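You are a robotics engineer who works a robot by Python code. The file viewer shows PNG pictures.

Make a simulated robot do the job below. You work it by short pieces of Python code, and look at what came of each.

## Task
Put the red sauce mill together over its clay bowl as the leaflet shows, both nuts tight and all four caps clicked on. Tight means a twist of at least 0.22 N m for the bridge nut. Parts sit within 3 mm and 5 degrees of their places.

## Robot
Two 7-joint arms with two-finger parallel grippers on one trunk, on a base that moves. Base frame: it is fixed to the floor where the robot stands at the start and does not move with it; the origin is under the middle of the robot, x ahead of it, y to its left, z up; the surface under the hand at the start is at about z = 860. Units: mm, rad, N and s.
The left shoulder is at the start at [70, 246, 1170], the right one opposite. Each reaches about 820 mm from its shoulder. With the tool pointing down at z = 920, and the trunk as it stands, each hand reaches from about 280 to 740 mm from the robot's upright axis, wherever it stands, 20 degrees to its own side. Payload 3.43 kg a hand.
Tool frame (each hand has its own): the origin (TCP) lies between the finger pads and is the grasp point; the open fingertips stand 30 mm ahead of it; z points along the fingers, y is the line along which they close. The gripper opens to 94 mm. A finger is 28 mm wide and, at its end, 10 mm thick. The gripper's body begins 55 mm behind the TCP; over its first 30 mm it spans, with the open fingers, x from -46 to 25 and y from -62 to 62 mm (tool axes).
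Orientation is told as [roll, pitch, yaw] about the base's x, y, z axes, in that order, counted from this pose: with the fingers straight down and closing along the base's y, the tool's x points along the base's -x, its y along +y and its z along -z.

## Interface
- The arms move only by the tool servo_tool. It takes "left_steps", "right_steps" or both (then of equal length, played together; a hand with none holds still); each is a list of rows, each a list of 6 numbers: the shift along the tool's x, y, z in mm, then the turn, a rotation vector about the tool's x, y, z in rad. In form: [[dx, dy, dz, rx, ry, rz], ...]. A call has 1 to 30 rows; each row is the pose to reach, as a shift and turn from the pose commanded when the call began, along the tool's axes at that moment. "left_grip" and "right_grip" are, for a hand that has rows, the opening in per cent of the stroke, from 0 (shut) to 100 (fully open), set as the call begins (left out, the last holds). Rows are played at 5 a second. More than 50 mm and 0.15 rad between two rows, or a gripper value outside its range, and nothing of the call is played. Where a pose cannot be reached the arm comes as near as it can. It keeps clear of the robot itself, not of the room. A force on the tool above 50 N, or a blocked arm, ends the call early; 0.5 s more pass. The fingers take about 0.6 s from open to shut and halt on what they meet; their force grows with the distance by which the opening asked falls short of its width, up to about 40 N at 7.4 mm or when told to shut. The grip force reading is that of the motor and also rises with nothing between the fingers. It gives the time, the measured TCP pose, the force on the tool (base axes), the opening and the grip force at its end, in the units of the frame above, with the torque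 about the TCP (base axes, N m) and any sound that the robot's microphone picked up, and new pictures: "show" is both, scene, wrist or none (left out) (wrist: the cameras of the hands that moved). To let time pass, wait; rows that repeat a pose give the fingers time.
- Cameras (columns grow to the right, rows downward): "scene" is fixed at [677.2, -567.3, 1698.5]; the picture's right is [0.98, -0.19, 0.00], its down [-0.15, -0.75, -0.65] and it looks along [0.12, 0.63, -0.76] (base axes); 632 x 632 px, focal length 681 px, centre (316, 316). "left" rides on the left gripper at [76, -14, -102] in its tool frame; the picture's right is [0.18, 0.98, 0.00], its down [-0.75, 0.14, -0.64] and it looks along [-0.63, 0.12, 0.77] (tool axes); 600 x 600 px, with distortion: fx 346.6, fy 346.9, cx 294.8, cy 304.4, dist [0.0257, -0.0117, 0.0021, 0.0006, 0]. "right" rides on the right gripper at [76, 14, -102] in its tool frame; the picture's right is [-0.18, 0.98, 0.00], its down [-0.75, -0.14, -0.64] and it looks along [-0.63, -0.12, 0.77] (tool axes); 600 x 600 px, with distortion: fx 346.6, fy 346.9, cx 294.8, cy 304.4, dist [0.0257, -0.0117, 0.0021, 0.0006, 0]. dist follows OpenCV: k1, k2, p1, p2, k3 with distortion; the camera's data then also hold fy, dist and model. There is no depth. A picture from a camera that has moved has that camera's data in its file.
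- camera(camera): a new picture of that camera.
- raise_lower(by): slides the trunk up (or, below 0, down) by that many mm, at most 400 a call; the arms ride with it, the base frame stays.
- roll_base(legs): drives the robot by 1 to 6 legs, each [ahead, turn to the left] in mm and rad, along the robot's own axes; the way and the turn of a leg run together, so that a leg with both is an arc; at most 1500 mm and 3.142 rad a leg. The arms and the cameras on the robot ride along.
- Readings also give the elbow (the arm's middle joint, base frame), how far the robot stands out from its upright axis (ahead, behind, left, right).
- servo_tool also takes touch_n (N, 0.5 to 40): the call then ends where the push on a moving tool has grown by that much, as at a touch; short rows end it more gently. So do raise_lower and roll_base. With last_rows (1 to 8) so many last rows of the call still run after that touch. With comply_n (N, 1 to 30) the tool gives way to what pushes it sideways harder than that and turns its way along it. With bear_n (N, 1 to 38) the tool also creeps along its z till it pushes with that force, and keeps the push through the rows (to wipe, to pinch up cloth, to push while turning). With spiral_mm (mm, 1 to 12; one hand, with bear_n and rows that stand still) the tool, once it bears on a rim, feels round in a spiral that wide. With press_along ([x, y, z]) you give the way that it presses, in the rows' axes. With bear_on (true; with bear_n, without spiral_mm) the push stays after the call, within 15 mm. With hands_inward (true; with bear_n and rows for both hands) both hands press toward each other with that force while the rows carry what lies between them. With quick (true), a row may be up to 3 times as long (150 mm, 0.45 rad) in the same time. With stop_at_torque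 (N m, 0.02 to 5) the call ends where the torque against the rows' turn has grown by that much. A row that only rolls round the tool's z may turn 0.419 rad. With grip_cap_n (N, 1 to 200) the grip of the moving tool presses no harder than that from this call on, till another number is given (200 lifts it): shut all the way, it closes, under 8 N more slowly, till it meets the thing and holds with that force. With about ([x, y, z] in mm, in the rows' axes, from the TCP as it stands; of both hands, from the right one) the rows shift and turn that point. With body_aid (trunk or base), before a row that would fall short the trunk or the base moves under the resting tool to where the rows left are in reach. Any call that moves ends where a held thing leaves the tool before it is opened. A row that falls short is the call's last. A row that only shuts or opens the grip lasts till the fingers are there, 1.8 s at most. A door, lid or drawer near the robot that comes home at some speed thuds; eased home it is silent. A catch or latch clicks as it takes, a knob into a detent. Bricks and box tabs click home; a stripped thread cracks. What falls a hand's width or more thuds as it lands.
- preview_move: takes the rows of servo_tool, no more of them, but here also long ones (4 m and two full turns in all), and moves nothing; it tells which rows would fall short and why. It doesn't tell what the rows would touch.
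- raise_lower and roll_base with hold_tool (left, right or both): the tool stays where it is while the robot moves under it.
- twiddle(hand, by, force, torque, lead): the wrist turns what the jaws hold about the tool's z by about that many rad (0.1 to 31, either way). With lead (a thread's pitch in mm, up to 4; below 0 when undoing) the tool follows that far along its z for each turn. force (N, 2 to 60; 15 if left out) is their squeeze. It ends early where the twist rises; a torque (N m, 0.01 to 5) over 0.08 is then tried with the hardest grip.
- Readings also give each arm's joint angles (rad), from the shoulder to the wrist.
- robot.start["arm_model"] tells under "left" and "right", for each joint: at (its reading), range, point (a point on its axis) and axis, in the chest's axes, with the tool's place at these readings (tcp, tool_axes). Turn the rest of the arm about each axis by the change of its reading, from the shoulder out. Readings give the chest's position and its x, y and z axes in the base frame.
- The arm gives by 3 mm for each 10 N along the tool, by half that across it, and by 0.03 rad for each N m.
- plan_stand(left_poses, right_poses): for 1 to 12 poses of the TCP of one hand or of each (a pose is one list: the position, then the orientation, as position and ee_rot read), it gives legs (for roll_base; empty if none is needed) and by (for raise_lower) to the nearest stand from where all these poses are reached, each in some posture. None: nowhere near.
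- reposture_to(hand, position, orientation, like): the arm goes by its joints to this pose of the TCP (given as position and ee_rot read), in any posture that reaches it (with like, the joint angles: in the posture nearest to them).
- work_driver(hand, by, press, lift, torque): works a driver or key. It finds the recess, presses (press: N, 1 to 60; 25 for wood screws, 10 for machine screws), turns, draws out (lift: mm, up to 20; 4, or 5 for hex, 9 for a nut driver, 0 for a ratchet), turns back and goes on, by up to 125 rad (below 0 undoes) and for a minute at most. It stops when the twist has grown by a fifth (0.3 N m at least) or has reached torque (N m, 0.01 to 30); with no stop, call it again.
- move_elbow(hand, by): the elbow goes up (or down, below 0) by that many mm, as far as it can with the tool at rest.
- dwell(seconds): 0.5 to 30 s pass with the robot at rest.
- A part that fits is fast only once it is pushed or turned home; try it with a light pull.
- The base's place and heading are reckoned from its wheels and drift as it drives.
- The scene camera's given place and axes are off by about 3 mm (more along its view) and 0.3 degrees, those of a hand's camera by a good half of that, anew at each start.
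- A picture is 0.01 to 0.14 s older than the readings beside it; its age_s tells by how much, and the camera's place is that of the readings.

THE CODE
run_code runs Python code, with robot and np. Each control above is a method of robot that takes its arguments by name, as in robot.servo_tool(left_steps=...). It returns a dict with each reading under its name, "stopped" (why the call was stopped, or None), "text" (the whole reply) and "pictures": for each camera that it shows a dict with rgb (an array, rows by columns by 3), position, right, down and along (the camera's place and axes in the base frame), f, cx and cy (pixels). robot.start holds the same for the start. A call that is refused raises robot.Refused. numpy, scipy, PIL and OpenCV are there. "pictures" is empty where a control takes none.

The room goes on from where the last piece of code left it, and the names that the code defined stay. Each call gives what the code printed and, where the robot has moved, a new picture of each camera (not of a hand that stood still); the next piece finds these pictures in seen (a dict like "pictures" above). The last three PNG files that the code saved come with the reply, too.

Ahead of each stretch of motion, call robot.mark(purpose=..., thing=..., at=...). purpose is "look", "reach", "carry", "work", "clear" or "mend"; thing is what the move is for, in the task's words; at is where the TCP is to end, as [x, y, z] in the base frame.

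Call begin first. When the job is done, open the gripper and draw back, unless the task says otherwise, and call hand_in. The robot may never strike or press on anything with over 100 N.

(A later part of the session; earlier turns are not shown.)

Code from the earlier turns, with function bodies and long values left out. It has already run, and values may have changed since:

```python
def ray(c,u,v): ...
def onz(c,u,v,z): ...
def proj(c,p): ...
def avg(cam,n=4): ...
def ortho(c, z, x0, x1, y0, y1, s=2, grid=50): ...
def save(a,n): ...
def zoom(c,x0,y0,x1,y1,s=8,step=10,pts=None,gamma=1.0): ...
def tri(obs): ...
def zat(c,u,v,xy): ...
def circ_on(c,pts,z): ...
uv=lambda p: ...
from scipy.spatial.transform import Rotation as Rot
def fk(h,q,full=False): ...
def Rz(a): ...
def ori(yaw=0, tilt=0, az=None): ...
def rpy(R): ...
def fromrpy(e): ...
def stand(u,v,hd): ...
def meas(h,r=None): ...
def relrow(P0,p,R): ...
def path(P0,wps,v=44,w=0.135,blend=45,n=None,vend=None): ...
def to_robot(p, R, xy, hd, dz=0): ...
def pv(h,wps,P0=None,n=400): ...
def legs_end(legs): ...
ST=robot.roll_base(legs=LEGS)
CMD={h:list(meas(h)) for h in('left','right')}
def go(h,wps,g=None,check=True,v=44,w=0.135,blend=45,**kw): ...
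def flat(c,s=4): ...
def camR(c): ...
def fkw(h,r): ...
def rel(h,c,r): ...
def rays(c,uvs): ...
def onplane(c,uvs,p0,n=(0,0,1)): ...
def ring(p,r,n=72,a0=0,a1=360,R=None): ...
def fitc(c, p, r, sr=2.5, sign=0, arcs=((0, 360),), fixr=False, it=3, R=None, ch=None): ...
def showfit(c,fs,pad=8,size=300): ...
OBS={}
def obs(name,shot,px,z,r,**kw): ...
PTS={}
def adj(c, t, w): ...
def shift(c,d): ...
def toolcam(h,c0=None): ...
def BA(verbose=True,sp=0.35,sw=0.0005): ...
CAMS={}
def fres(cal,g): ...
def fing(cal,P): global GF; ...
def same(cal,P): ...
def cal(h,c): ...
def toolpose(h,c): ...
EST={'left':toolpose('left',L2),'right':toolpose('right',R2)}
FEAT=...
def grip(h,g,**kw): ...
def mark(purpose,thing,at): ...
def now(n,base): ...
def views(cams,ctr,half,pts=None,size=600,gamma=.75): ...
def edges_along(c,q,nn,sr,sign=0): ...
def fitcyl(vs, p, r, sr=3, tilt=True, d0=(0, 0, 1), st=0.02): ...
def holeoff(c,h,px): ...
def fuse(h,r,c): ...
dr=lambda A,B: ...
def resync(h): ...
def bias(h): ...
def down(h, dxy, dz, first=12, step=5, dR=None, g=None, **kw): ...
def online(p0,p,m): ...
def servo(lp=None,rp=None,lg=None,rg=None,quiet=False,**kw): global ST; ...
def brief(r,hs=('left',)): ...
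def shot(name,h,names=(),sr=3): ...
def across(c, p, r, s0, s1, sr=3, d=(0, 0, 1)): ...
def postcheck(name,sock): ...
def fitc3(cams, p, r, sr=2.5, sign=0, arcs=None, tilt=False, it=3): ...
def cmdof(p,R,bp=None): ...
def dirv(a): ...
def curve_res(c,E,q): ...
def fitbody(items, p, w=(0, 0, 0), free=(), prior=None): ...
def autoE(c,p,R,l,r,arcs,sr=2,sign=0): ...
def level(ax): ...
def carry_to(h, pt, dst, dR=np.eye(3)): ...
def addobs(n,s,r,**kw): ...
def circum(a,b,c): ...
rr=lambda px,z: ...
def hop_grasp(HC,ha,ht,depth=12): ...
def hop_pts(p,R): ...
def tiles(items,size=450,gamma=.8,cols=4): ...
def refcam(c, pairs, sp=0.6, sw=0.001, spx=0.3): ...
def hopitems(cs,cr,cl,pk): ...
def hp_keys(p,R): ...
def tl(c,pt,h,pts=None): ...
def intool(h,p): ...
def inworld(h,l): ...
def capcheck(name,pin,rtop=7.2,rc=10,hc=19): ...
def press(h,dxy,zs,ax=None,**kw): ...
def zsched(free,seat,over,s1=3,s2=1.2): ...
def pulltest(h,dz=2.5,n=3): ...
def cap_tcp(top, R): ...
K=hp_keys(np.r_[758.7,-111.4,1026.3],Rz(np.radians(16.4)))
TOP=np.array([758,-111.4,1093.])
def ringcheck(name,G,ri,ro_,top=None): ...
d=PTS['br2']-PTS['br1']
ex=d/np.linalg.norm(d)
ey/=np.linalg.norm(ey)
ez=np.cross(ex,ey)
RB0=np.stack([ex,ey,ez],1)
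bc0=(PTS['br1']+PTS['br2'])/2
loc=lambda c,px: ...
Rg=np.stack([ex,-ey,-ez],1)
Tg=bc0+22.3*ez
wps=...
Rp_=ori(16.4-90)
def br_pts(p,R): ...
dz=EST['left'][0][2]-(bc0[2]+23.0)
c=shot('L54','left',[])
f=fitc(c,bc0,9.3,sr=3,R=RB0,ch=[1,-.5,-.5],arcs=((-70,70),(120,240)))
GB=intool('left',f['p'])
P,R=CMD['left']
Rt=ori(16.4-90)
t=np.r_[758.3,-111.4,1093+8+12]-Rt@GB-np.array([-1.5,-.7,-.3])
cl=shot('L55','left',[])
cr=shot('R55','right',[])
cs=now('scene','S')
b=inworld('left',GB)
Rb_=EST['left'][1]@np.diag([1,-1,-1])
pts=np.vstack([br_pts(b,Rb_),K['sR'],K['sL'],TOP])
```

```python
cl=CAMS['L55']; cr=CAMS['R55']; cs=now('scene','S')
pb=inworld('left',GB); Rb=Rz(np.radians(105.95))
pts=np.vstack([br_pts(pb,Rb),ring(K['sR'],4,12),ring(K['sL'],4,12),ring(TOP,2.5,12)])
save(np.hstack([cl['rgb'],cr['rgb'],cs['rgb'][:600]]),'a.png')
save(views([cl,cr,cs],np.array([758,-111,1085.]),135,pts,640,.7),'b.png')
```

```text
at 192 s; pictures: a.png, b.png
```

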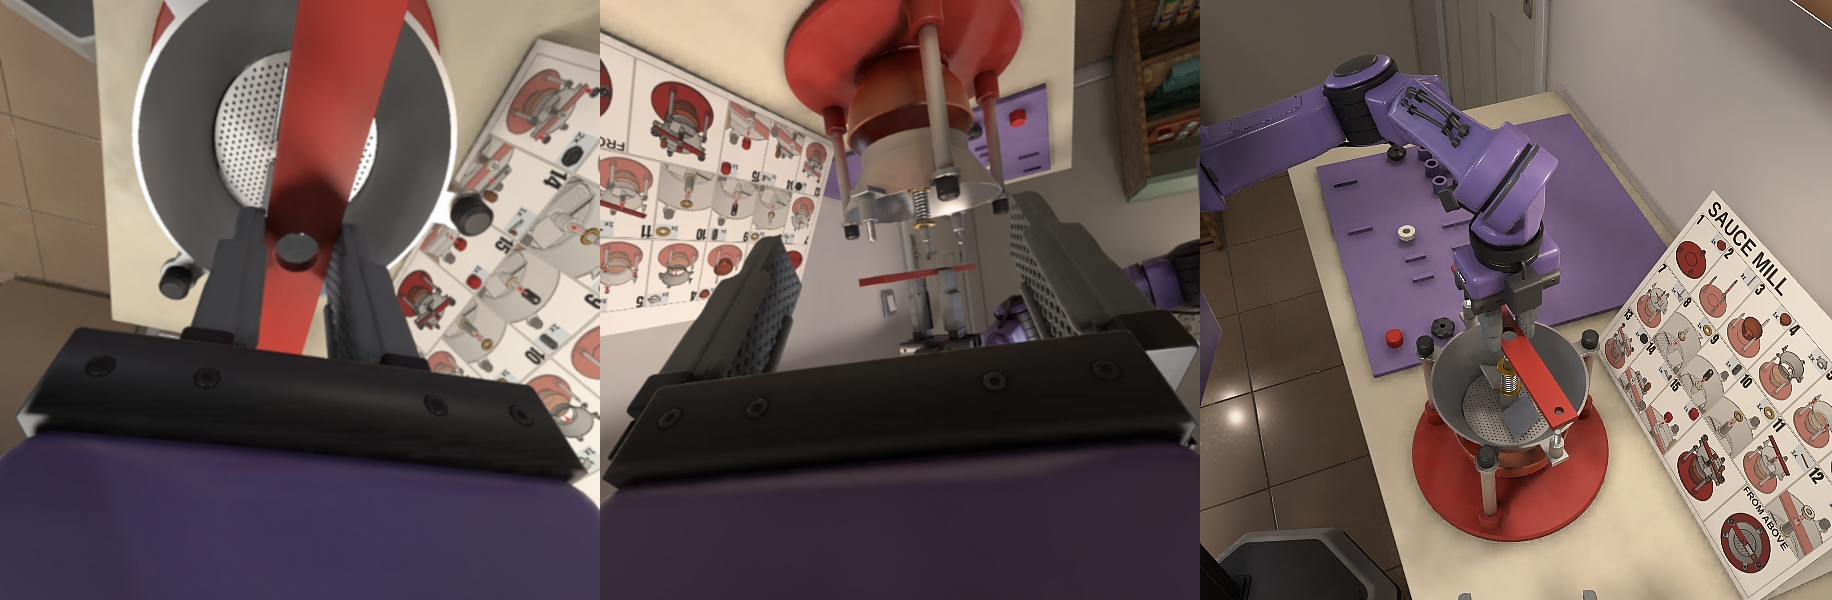

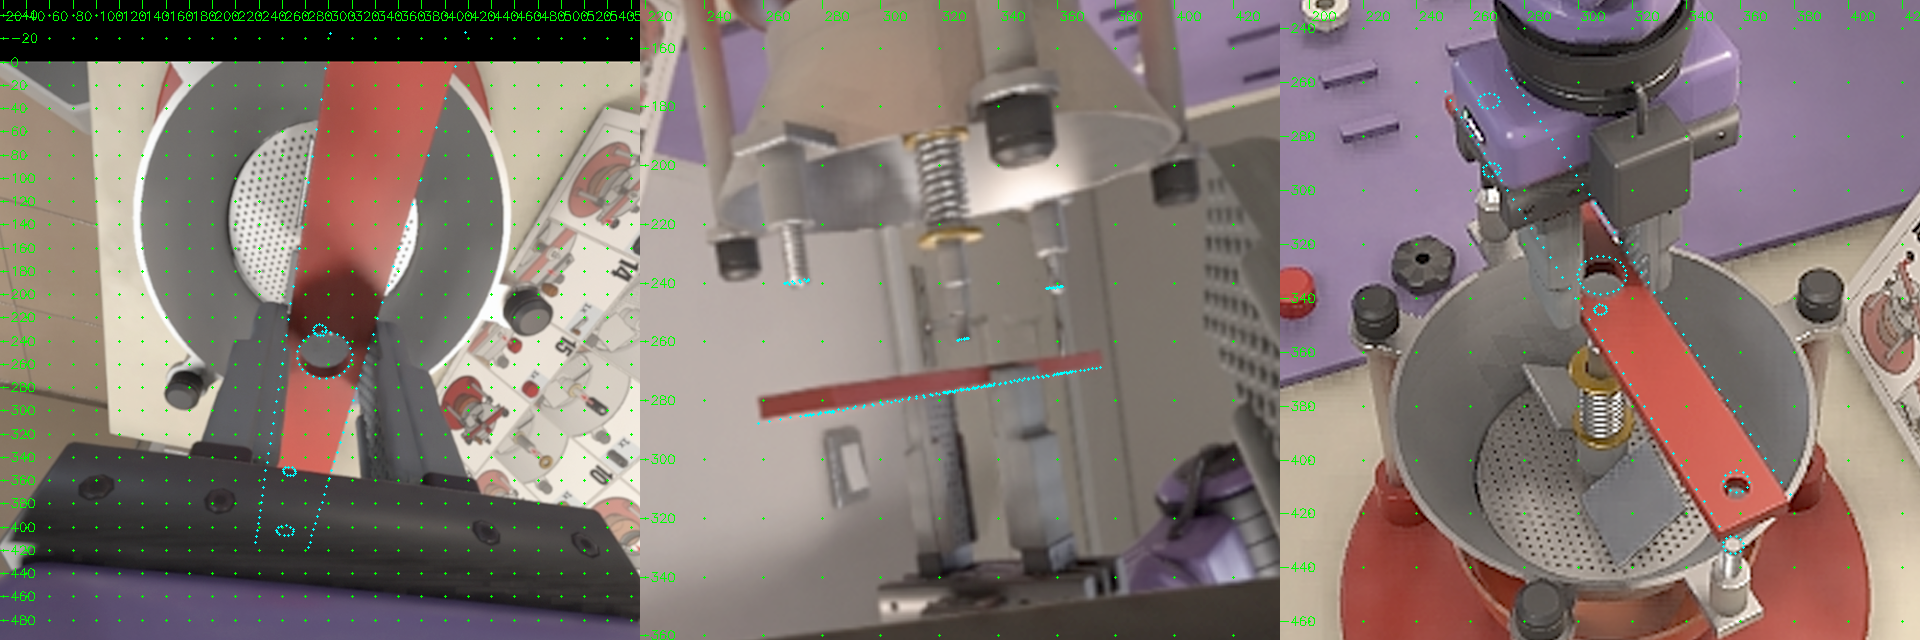

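```python
pb=inworld('left',GB)
mid=(K['sR']+K['sL'])/2; print(mid, np.degrees(np.arctan2(*(K['sL']-K['sR'])[[1,0]])))
dR=Rz(np.radians(.45))
tgt=np.array([758.5,-111.2,1085.])
P,R=carry_to('left',pb,tgt,dR)
mark('carry','bridge',P-[0,0,27])
r=down('left',(P-CMD['left'][0])[:2],CMD['left'][0][2]-P[2],first=10,step=7,dR=dR,touch_n=5)
cl=shot('L56','left',[]); cr=shot('R56','right',[]); cs=now('scene','S')
pb=inworld('left',GB); yaw=np.degrees(np.arctan2(-EST['left'][1][1,0],-EST['left'][1][0,0])); print(pb,yaw)
Rb=Rz(np.radians(yaw+179.98))
pts=np.vstack([br_pts(pb,Rb),ring(K['sR'],4,12),ring(K['sL'],4,12),ring(TOP,2.5,12)])
save(views([cl,cr,cs],np.array([758,-111,1075.]),135,pts,640,.7),'b.png')
save(np.vstack([np.hstack([views([cr,cs],K['sR']+[0,0,3],28,p_,480,.7),views([cr,cs],K['sL']+[0,0,3],35,p_,480,.7)]) for p_ in(pts,None)]),'a.png')
```

```text
[ 758.7 -111.4 1070.1] 106.4
left rows 5 at [ 758.57 -112.05 1108.27] minus cmd [-0.76 -0.12  0.89] [-0.04 -0.12 -0.35]
t 193.4 stopped: None
  rpy [  0.11  -0.06 -73.45] F [-0.6, 0.4, -1.7] T [-0.02, 0.01, -0.01] w 29.6 g 40.1 q [1.676, 0.426, 1.789, 1.578, -0.628, -2.309, 0.876] elb [645.7, 190.6, 1208.7]
  >> left joints allow a turn about the tool's z of: [4.189, -3.316]
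[ 758.41 -112.1  1085.21] -73.502229541996
at 193 s; pictures: scene, left, b.png, a.png
```

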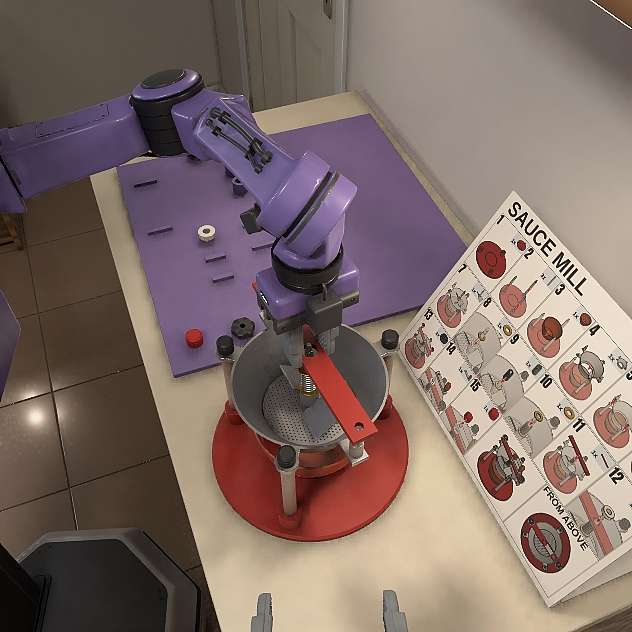

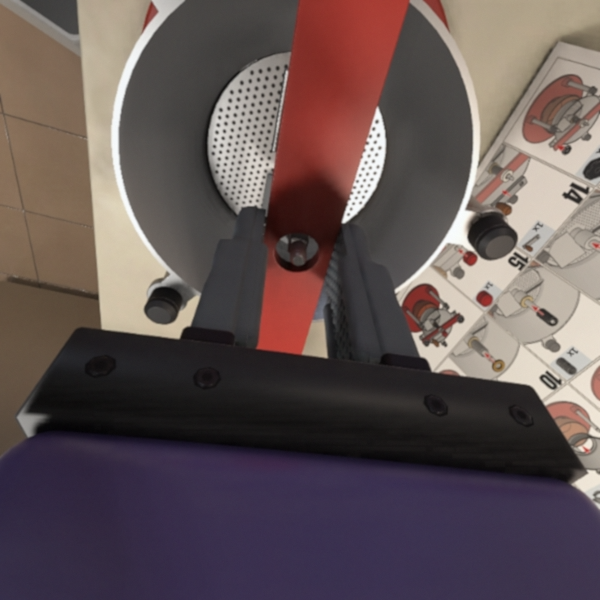

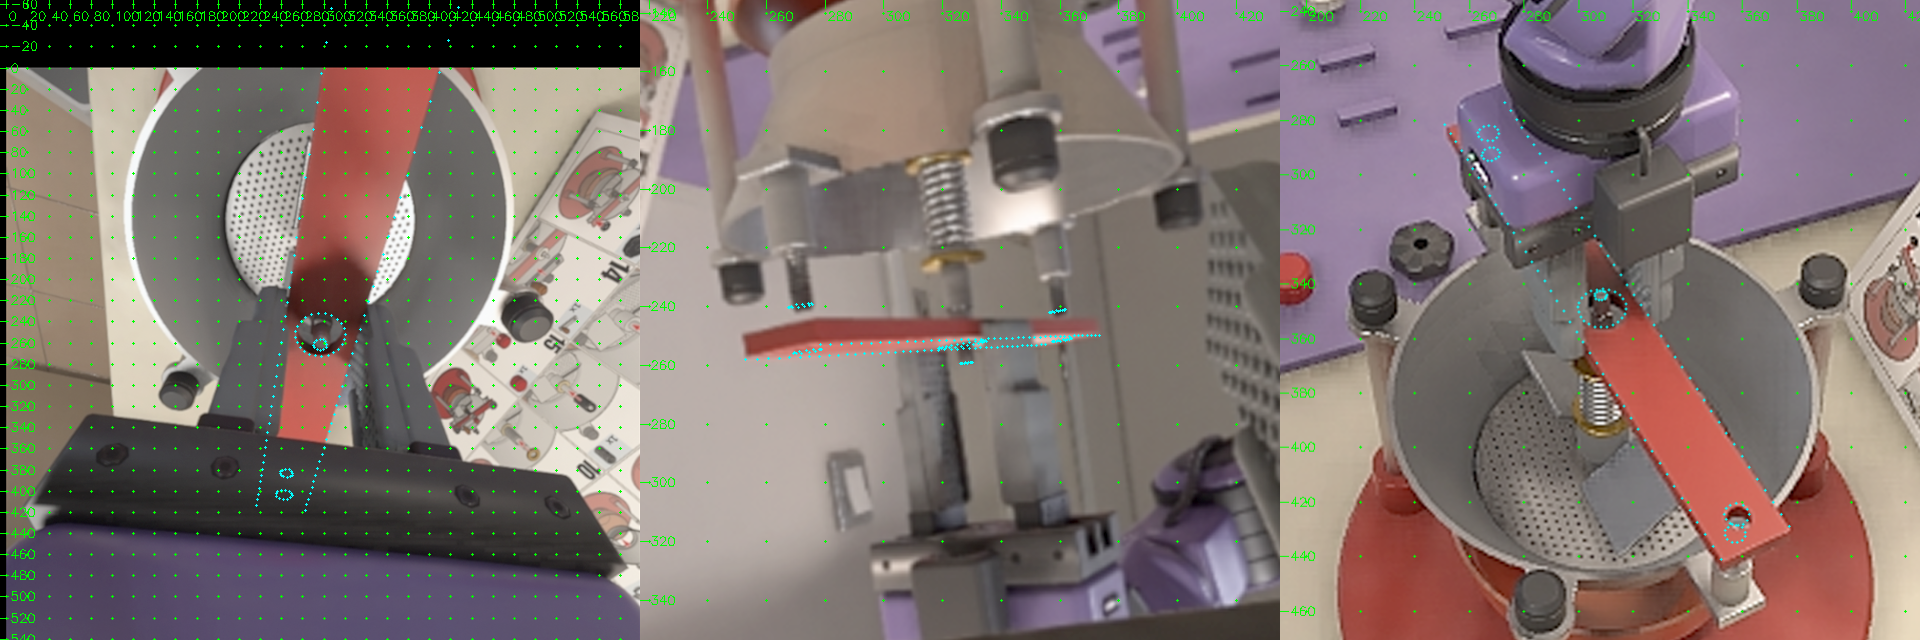

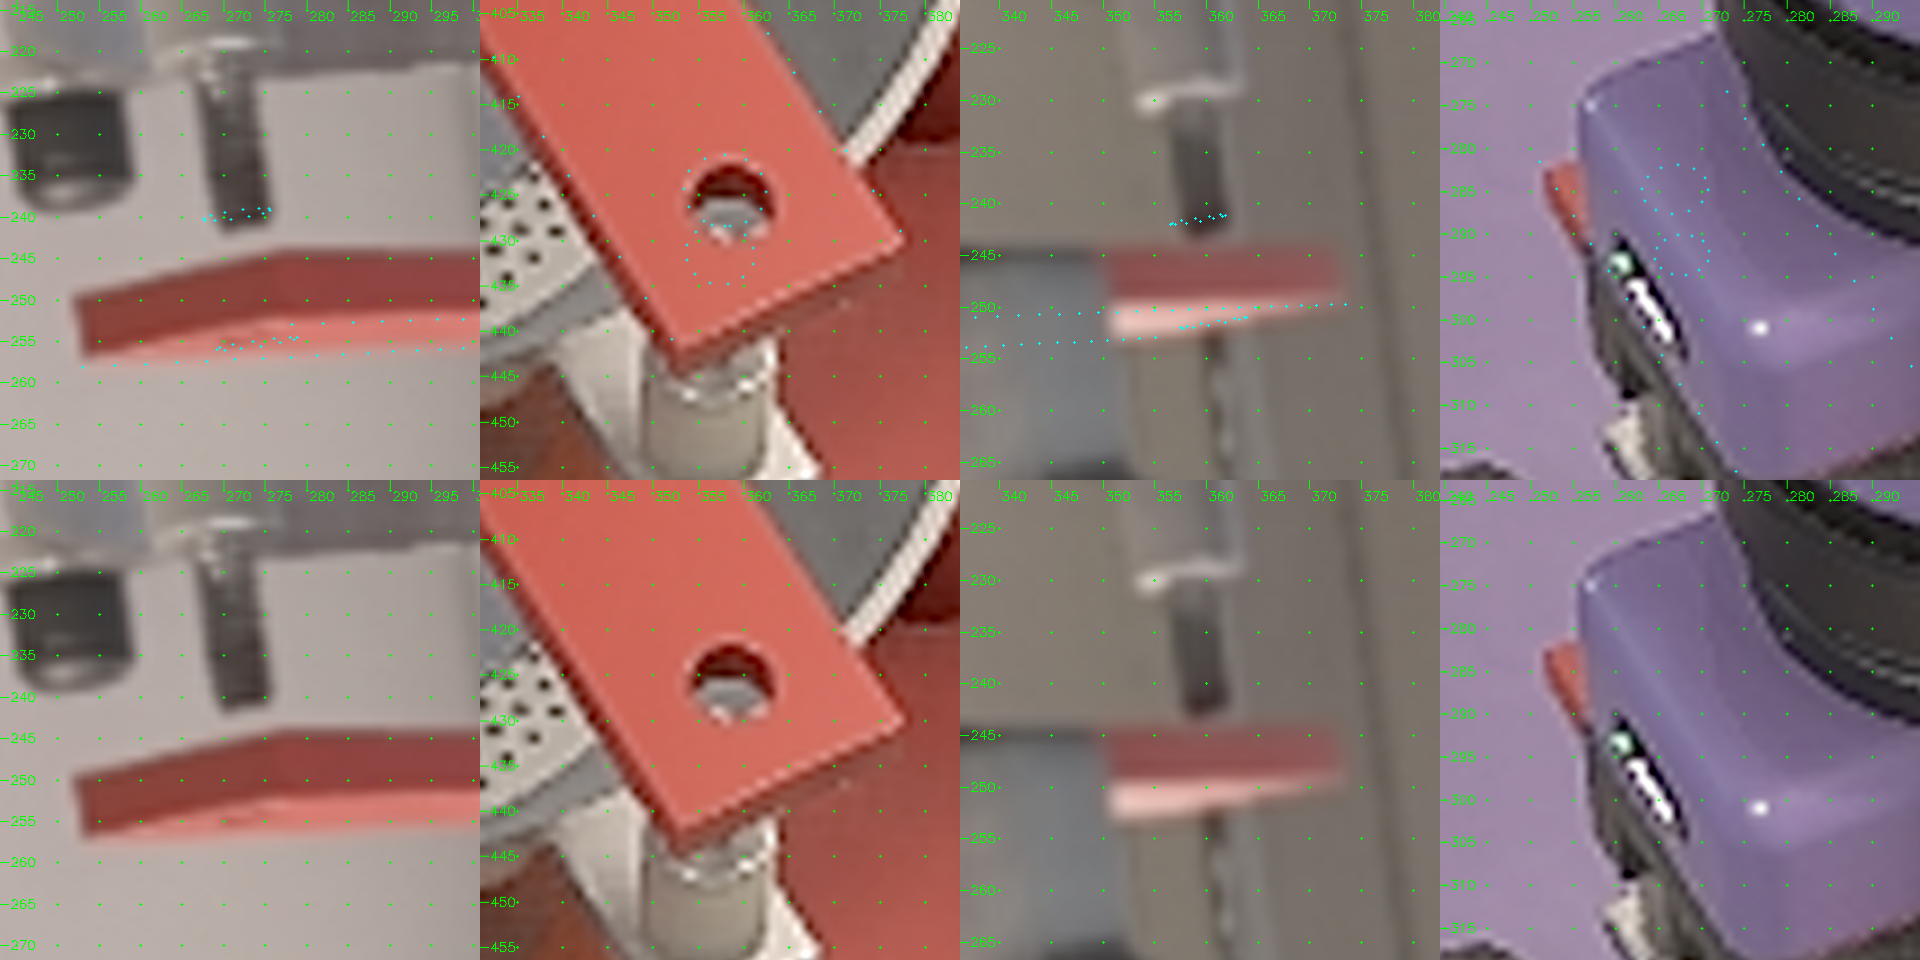

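```python
for z in(1085.2,1084.2):
    f=fitc(cs,[791,-220,z],4.6,sr=2,arcs=((0,360),)); print(z,f['p'],f['r'],f['rms'],f['uv'], f['p']-K['sR'])
print(onz(cs,358.9,425.6,1084.3))
for c,nm in((cr,'R'),):
    print('sR',across(c,K['sR'],3.7,-14,-2,sr=2.5)); print('sL',across(c,K['sL'],3.7,-14,-2,sr=2.5))
    print('pR',across(c,K['sR'],6.5,-38,-24,sr=2.5)); print('pL',across(c,K['sL'],6.5,-38,-24,sr=2.5))
print('pR scene',across(cs,K['sR'],7,-34,-24,sr=2.5))
print('shaft',across(cr,TOP,6,-36,-25,sr=2.5))
print(proj(cr,ring(pb+Rb@[-126,0,0],15,2,R=Rb@Rz(np.pi/2))),proj(cr,ring(pb+Rb@[126,0,0],15,2,R=Rb@Rz(np.pi/2))))
pts=np.vstack([ring(pb,9.5,24),ring(TOP,2.5,12),ring(TOP-[0,0,12],3.5,12)])
save(np.vstack([views([cl,cs],pb,18,p_,640,.6) for p_ in(pts,None)]),'a.png')
```

```text
1085.2 [ 790.71 -221.   1085.2 ] 4.655934626787346 0.18014654762459842 [358.75 425.59] [ 0.33 -1.96 15.1 ]
1084.2 [ 790.94 -220.36 1084.2 ] 4.6153224647423485 0.1884490888793789 [358.78 425.54] [ 0.56 -1.33 14.1 ]
[ 791.03 -220.56 1084.3 ]
sR (array([-0.95,  0.32,  0.  ]), np.float64(0.7618697457637214), np.float64(3.50847162585258))
sL (array([-1.  ,  0.09,  0.  ]), np.float64(0.9511519639471893), np.float64(3.4776938414148946))
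pR (array([-0.95,  0.32,  0.  ]), np.float64(-0.6043081774211805), np.float64(7.193914142966018))
pL (array([-1.  ,  0.09,  0.  ]), np.float64(-0.37267403793801623), np.float64(7.307925723895355))
pR scene (array([-0.95,  0.31,  0.  ]), np.float64(0.10453931268441075), np.float64(8.09091539227041))
shaft (array([-0.98,  0.18,  0.  ]), np.float64(1.28460738838841), np.float64(4.709954454007783))
[[278.23 253.  ]
 [252.94 258.14]] [[373.45 249.7 ]
 [355.02 252.96]]
at 193 s; pictures: a.png
```

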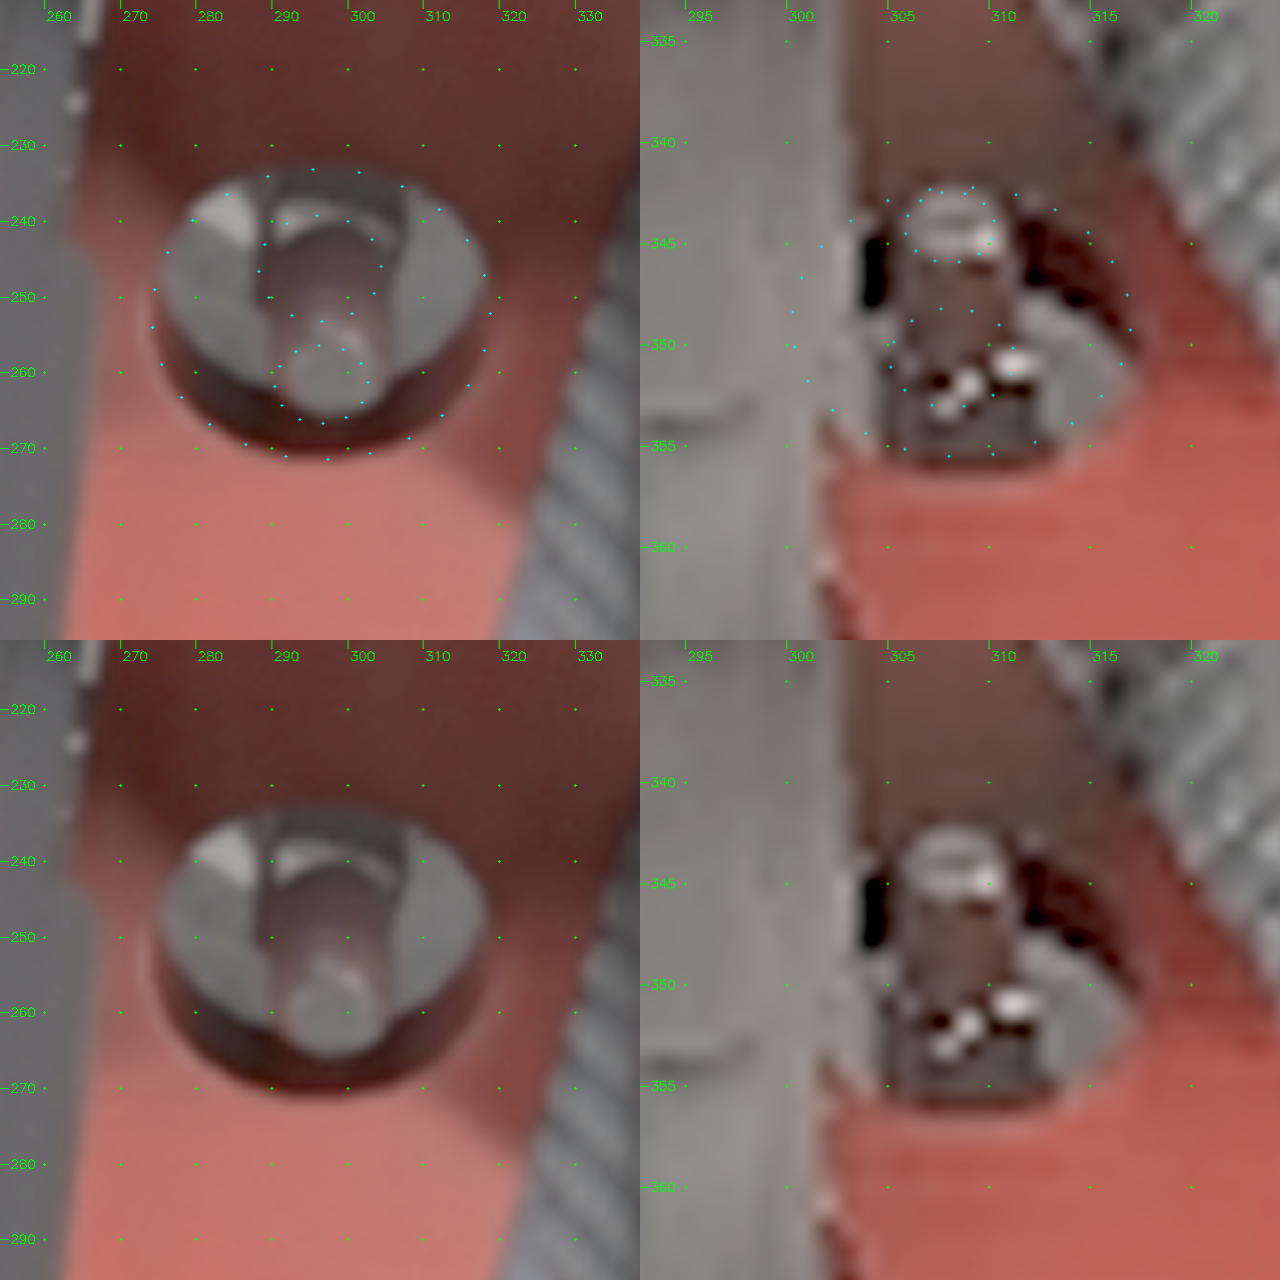

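```python
P,R=CMD['left']; R2=Rz(np.radians(-.12))@R; d=np.array([-.2,1.15,0])
zs=[1.5,3,5,7,9,11,14,18,21,23.5,25,26.5,28,29]
mark('carry','bridge',P+d-[0,0,27])
r=servo(lp=[(P+d-[0,0,z],R2) for z in zs],touch_n=7)
pb=inworld('left',GB); print('bridge top',pb)
cl=shot('L57','left',[]); cr=shot('R57','right',[]); cs=now('scene','S')
yaw=np.degrees(np.arctan2(-EST['left'][1][1,0],-EST['left'][1][0,0])); Rb=Rz(np.radians(yaw+179.98))
pts=np.vstack([br_pts(pb,Rb),ring(K['sR'],4,12),ring(K['sL'],4,12),ring(TOP,2.5,12)])
save(views([cr,cs],np.array([758,-111,1060.]),100,None,900,.7),'b.png')
```

```text
left rows 14 at [ 757.88 -111.48 1084.24] minus cmd [-1.26 -0.69  0.  ] [ 0.08 -0.1  -0.22]
t 196.7 stopped: stopped in row 14 (left hand): the force on the tool changed by as much as was asked; the commanded pose now lies on the row's line, as far along as the tool got
  rpy [  0.11   0.06 -73.45] F [0.7, 0.0, 0.3] T [0.0, 0.0, -0.03] w 29.6 g 40.4 q [1.63, 0.442, 1.775, 1.609, -0.698, -2.257, 0.848] elb [646.7, 198.4, 1197.0]
  >> left joints allow a turn about the tool's z of: [4.189, -3.491]
bridge top [ 757.71 -111.48 1061.18]
at 197 s; pictures: scene, left, b.png
```

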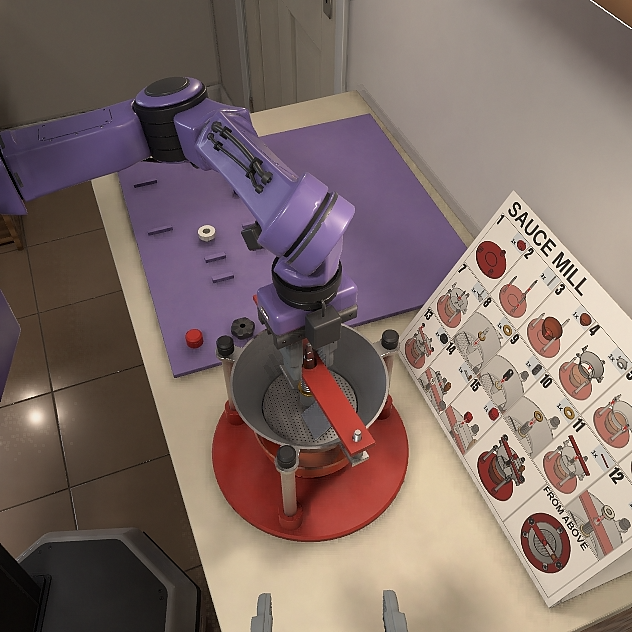

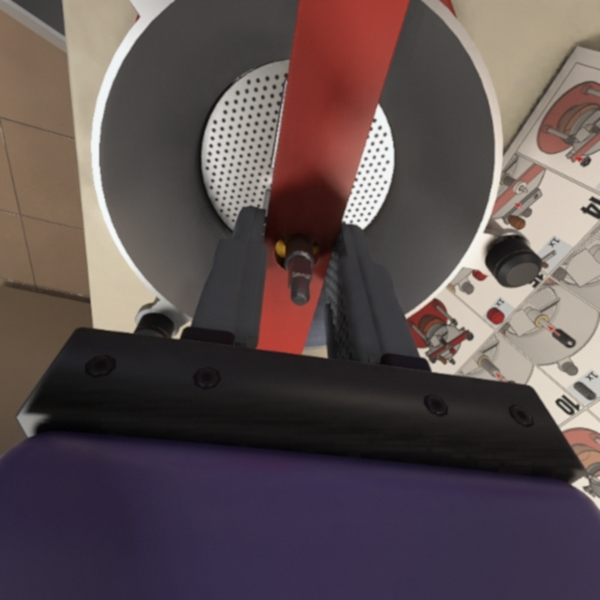

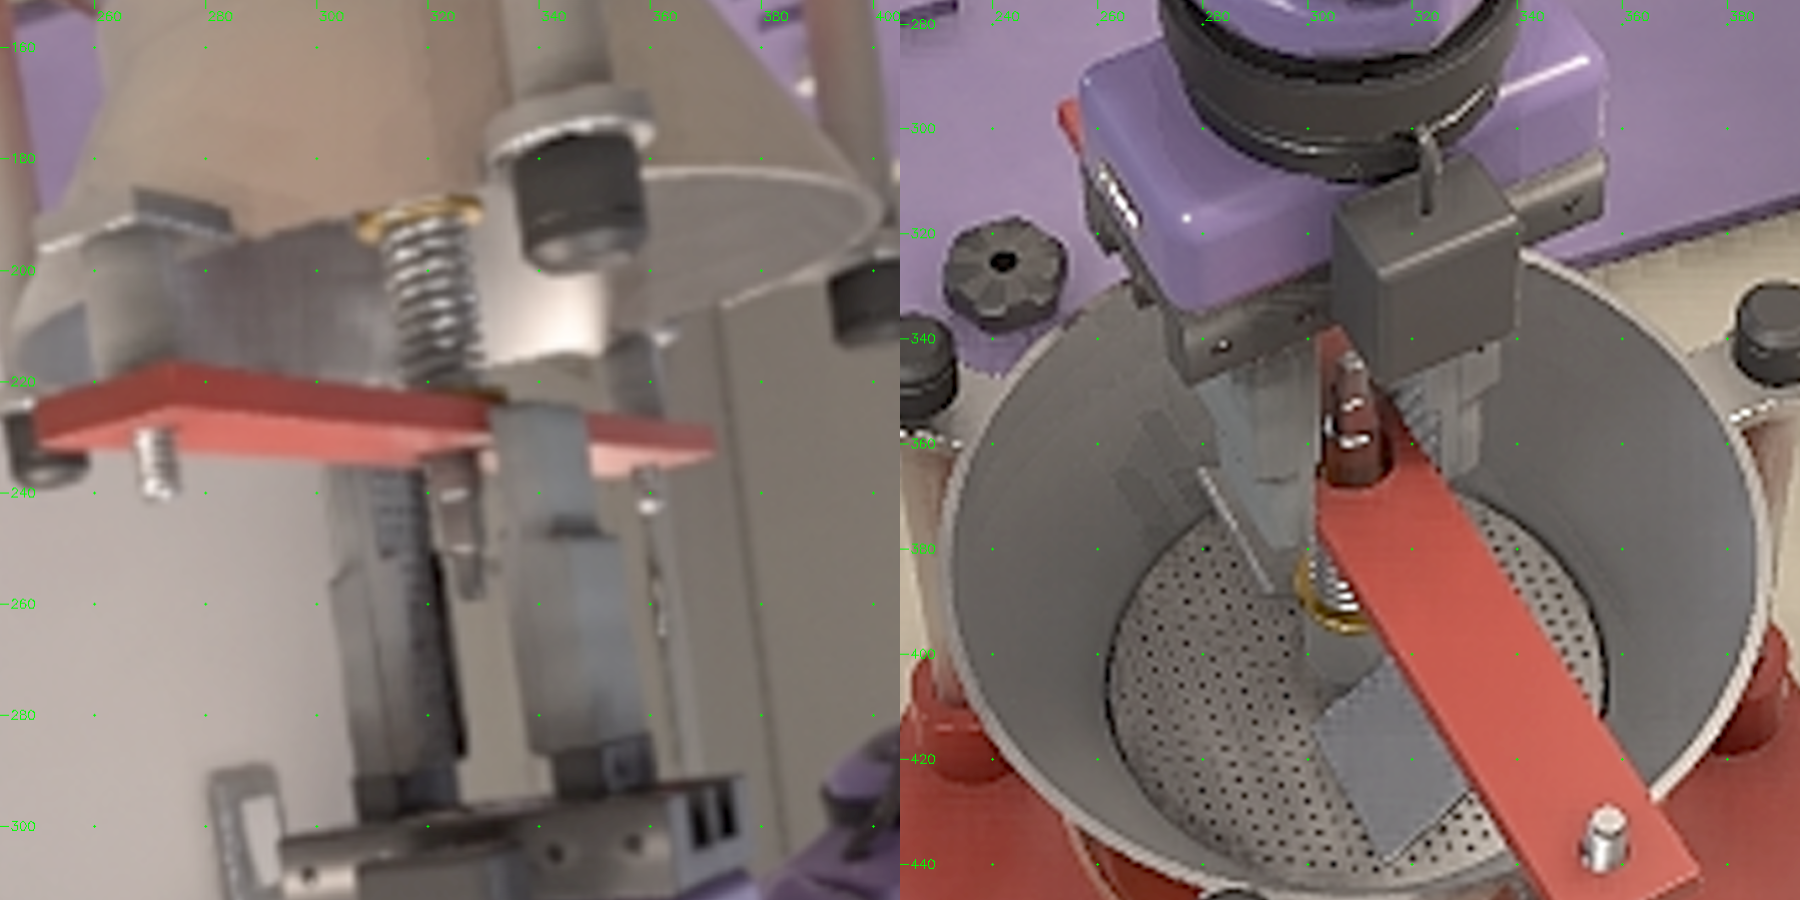

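```python
def seeing(p,maxd=450,marg=30):
    o=[]
    for n,c in CAMS.items():
        d=(np.array(p)-c['position']); 
        if d@c['along']<20: continue
        u,v=proj(c,p); W=c['rgb'].shape[0]
        if marg<u<W-marg and marg<v<(W-marg if n[0]!='L' else 335) and np.linalg.norm(d)<maxd: o.append((n,round(float(np.linalg.norm(d))),round(u),round(v)))
    return sorted(o,key=lambda x:x[1])
for n in('bush','nut1','nut2','knob'): print(n,PTS[n],seeing(PTS[n]))
print('red',seeing([612,100,890]))
print(FEAT.get('bush'),FEAT.get('nut1'))
S=seeing(PTS['bush'])[:6]
save(np.vstack([views([CAMS[s[0]] for s in S[i:i+3]],PTS['bush']-[0,0,7],28,None,600,.9) for i in(0,3)]),'a.png')
```

```text
bush [657.98 326.16 888.34] [('L46', 158, 167, 225), ('L45', 159, 167, 224), ('L50', 160, 422, 281), ('L49', 161, 422, 278), ('L54', 164, 535, 207), ('L53', 173, 522, 192), ('L41', 188, 531, 296), ('L40', 189, 526, 293)]
nut1 [693.13  99.3  890.3 ] [('L8', 330, 449, 244), ('L26', 358, 465, 173), ('L48', 366, 567, 199), ('L39', 372, 560, 194), ('L52', 380, 552, 187), ('L3', 386, 165, 228), ('L38', 407, 535, 174), ('L51', 430, 516, 163), ('L42', 432, 515, 167), ('L47', 444, 510, 157)]
nut2 [660.1  559.88 890.33] [('L7', 222, 344, 80), ('L5', 235, 442, 105), ('L3', 260, 534, 121), ('L2', 349, 459, 96)]
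knob [756.79 505.29 926.72] [('L15', 149, 155, 54), ('L5', 213, 290, 255), ('L7', 216, 197, 236), ('L3', 224, 377, 266), ('L2', 314, 351, 204)]
red [('L8', 316, 519, 150), ('L26', 343, 503, 59)]
(6.2, 1) (3.9, 1)
at 197 s; pictures: a.png
```

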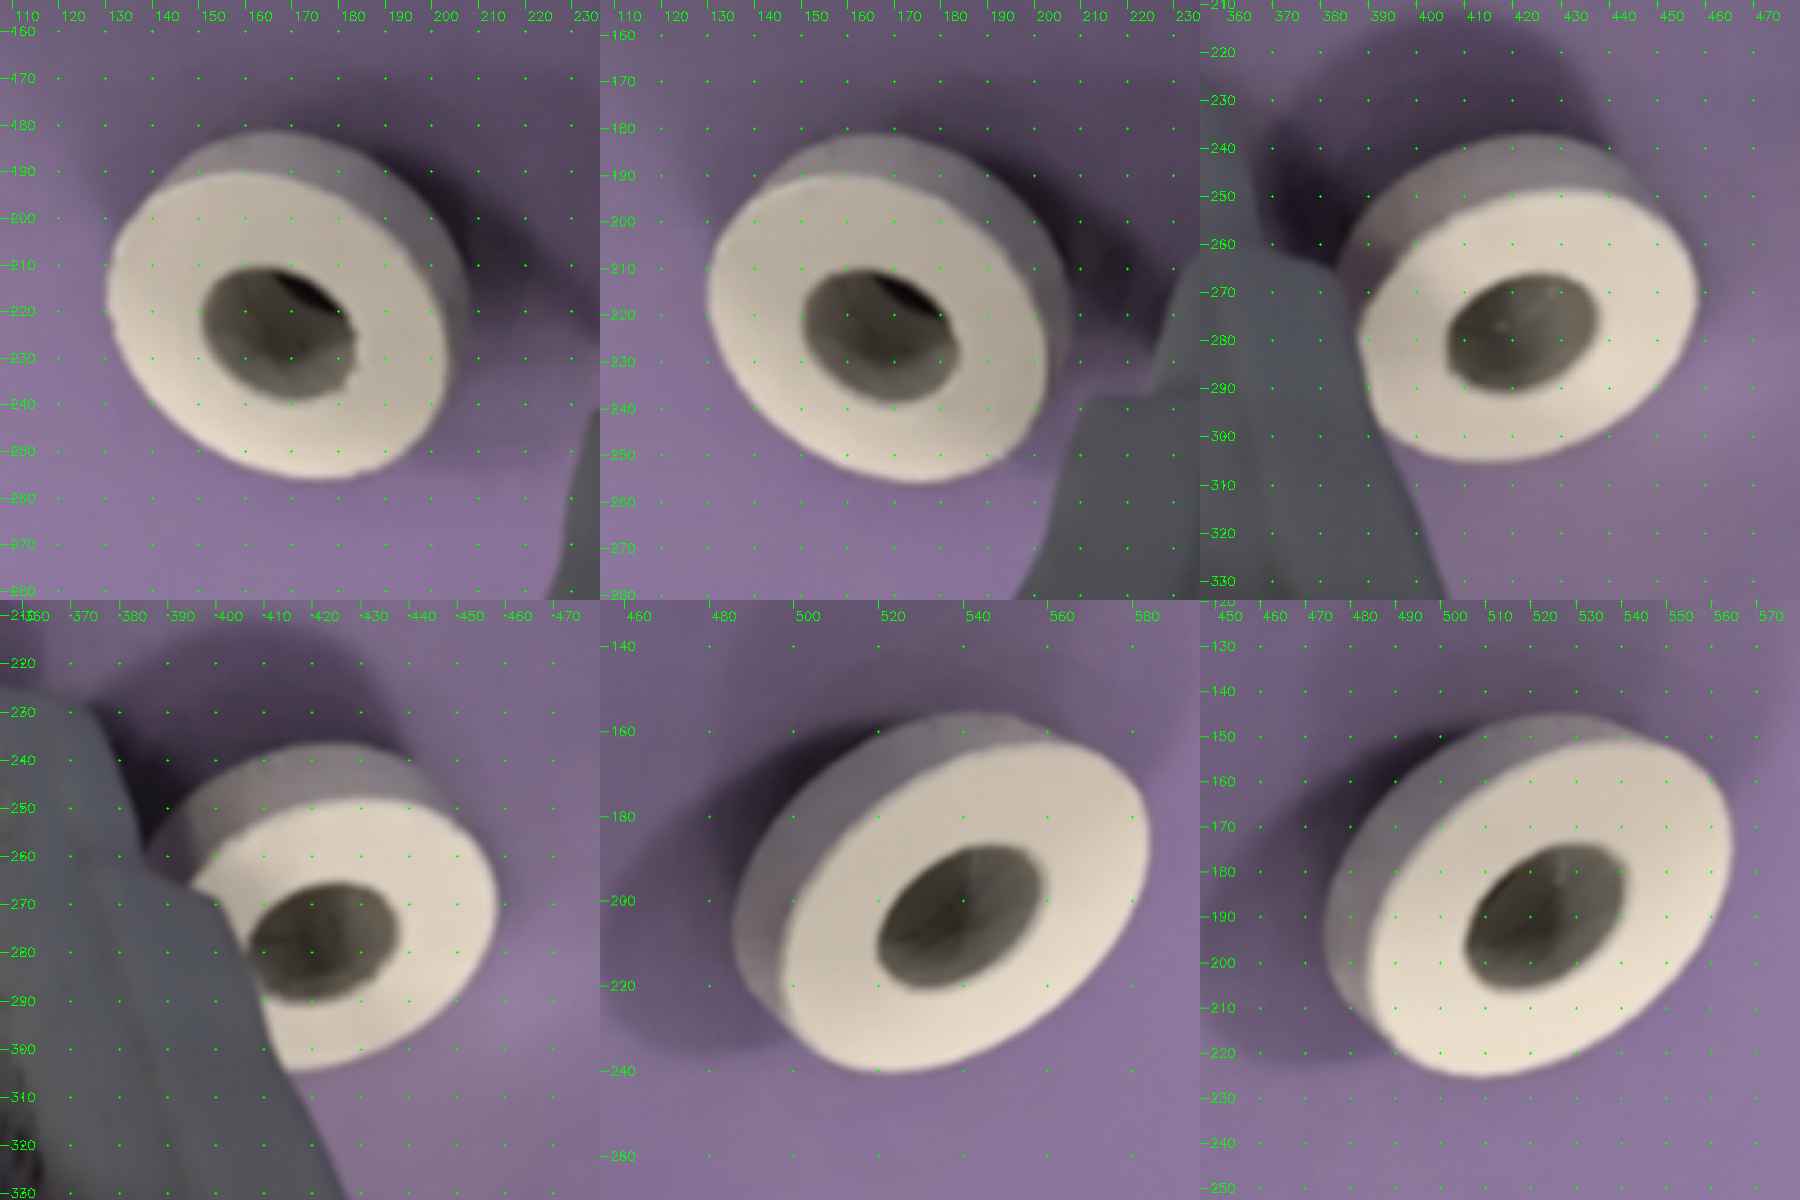

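```python
cams=[CAMS[n] for n in('L46','L50','L54','L53','L41')]
f=fitc3([CAMS[n] for n in('L46','L54','L53','L41')],PTS['bush'],14.5,sr=3,sign=-1); print(f)
fi=fitc3([CAMS[n] for n in('L46','L50','L54','L53','L41')],PTS['bush'],6.2,sr=3,sign=1); print(fi)
pts=np.vstack([ring(f['p'],f['r'],36),ring(f['p']-[0,0,8],f['r'],36),ring(f['p']-[0,0,10],f['r'],36),ring(f['p']-[0,0,17.8],6.3,24)])
save(np.vstack([views([CAMS[n] for n in('L46','L50','L54')],PTS['bush']-[0,0,7],25,pts,600,.9),views([CAMS['L2'],cs,CAMS['R57']],PTS['bush']-[0,0,7],25,None,600,.9)]),'a.png')
```

```text
{'p': array([658.43, 326.31, 887.34]), 'r': np.float64(14.993328971847077), 'tilt': array([-0., -0.]), 'R': array([[ 1.,  0., -0.],
       [ 0.,  1.,  0.],
       [ 0., -0.,  1.]]), 'rms': 0.3982163083042317}
{'p': array([658.59, 326.46, 886.96]), 'r': np.float64(6.44960846682653), 'tilt': array([ 0., -0.]), 'R': array([[ 1., -0., -0.],
       [-0.,  1., -0.],
       [ 0.,  0.,  1.]]), 'rms': 0.439913364811232}
at 197 s; pictures: a.png
```

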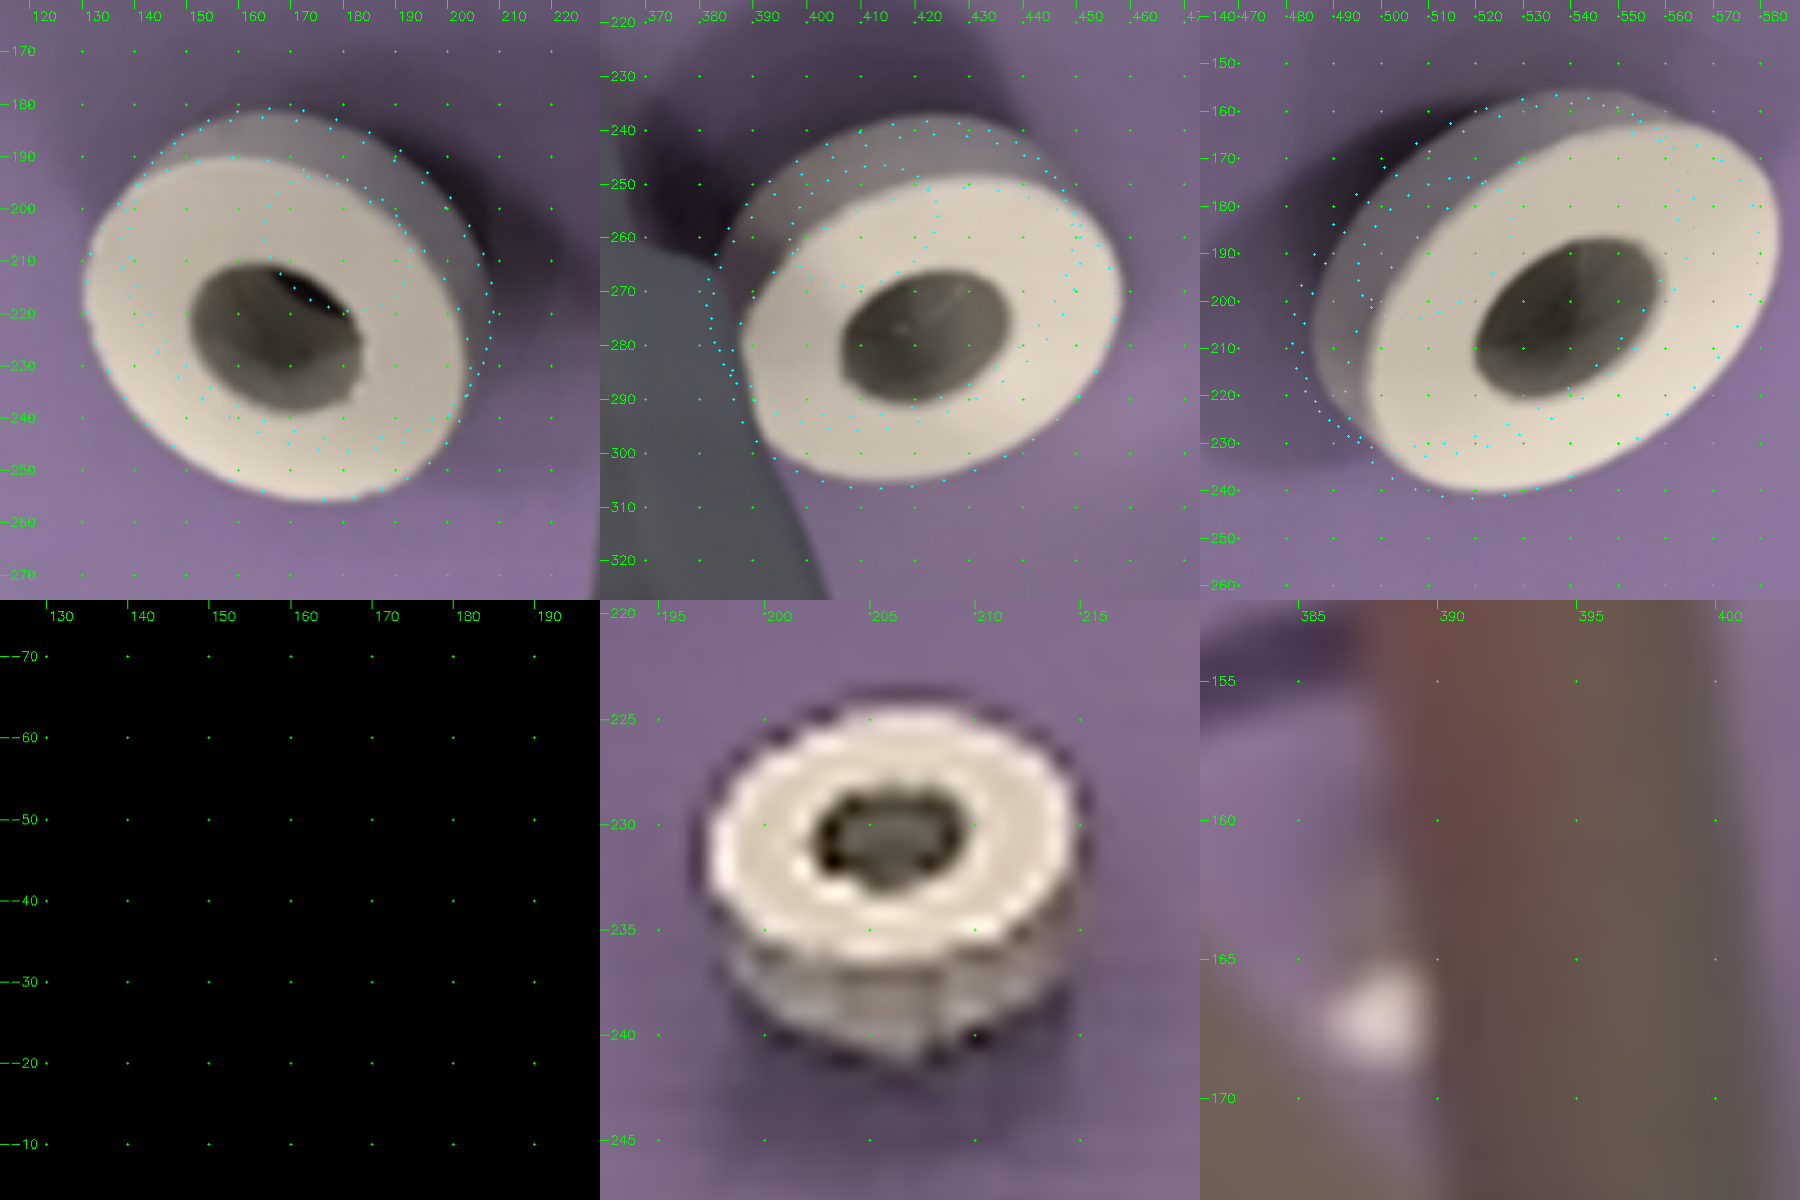

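```python
P,R=CMD['left']
mark('clear','bridge',P+[0,0,50])
r=grip('left',44,quiet=True); brief(r)
bu=np.array([658.2,326.2,888.0]); Rg=ori(-74)
mark('reach','white bush',bu+[0,0,21.7])
r=go('left',[(P+[0,0,58],R,12),(np.array([705,100,1130.]),Rg),(bu+[0,0,110],Rg,40),(bu+[0,0,48],Rg)])
cl=shot('L58','left',['bush']); cr=shot('R58','right',[]); cs=now('scene','S')
f=fitc(cl,bu,15,sr=3,sign=-1); print(f['p'],f['r'],f['rms'],intool('left',f['p']))
save(views([cr,cs],np.array([758,-111,1060.]),135,None,900,.7),'b.png')
```

```text
t 197.2 stopped: None
  rpy [  0.17   0.17 -73.4 ] F [-0.6, -0.2, -0.2] T [0.01, -0.02, -0.05] w 43.9 g 0.0 q [1.63, 0.44, 1.773, 1.609, -0.698, -2.257, 0.848] elb [646.7, 198.4, 1197.0]
  >> left joints allow a turn about the tool's z of: [4.189, -3.491]
left rows 16 at [657.53 325.46 935.83] minus cmd [-0.67 -0.74 -0.17] [-0.24 -0.01 -0.01]
t 201.0 stopped: None
  rpy [  0.    -0.17 -73.97] F [-0.1, -0.2, -0.4] T [-0.02, -0.04, 0.03] w 43.9 g 0.0 q [1.51, 1.883, 1.463, 2.142, -1.122, -1.703, -0.374] elb [343.8, 428.1, 1177.4]
  >> left joints allow a turn about the tool's z of: [2.618, -3.316]
bush [658.31 326.85 888.34] d [0.32 0.69] r 6.58 rms 0.11 n 72 
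[658.28 326.74 888.  ] 14.978559990107795 0.17424474639502088 [ 1.22  1.12 47.82]
at 201 s; pictures: scene, left, b.png
```

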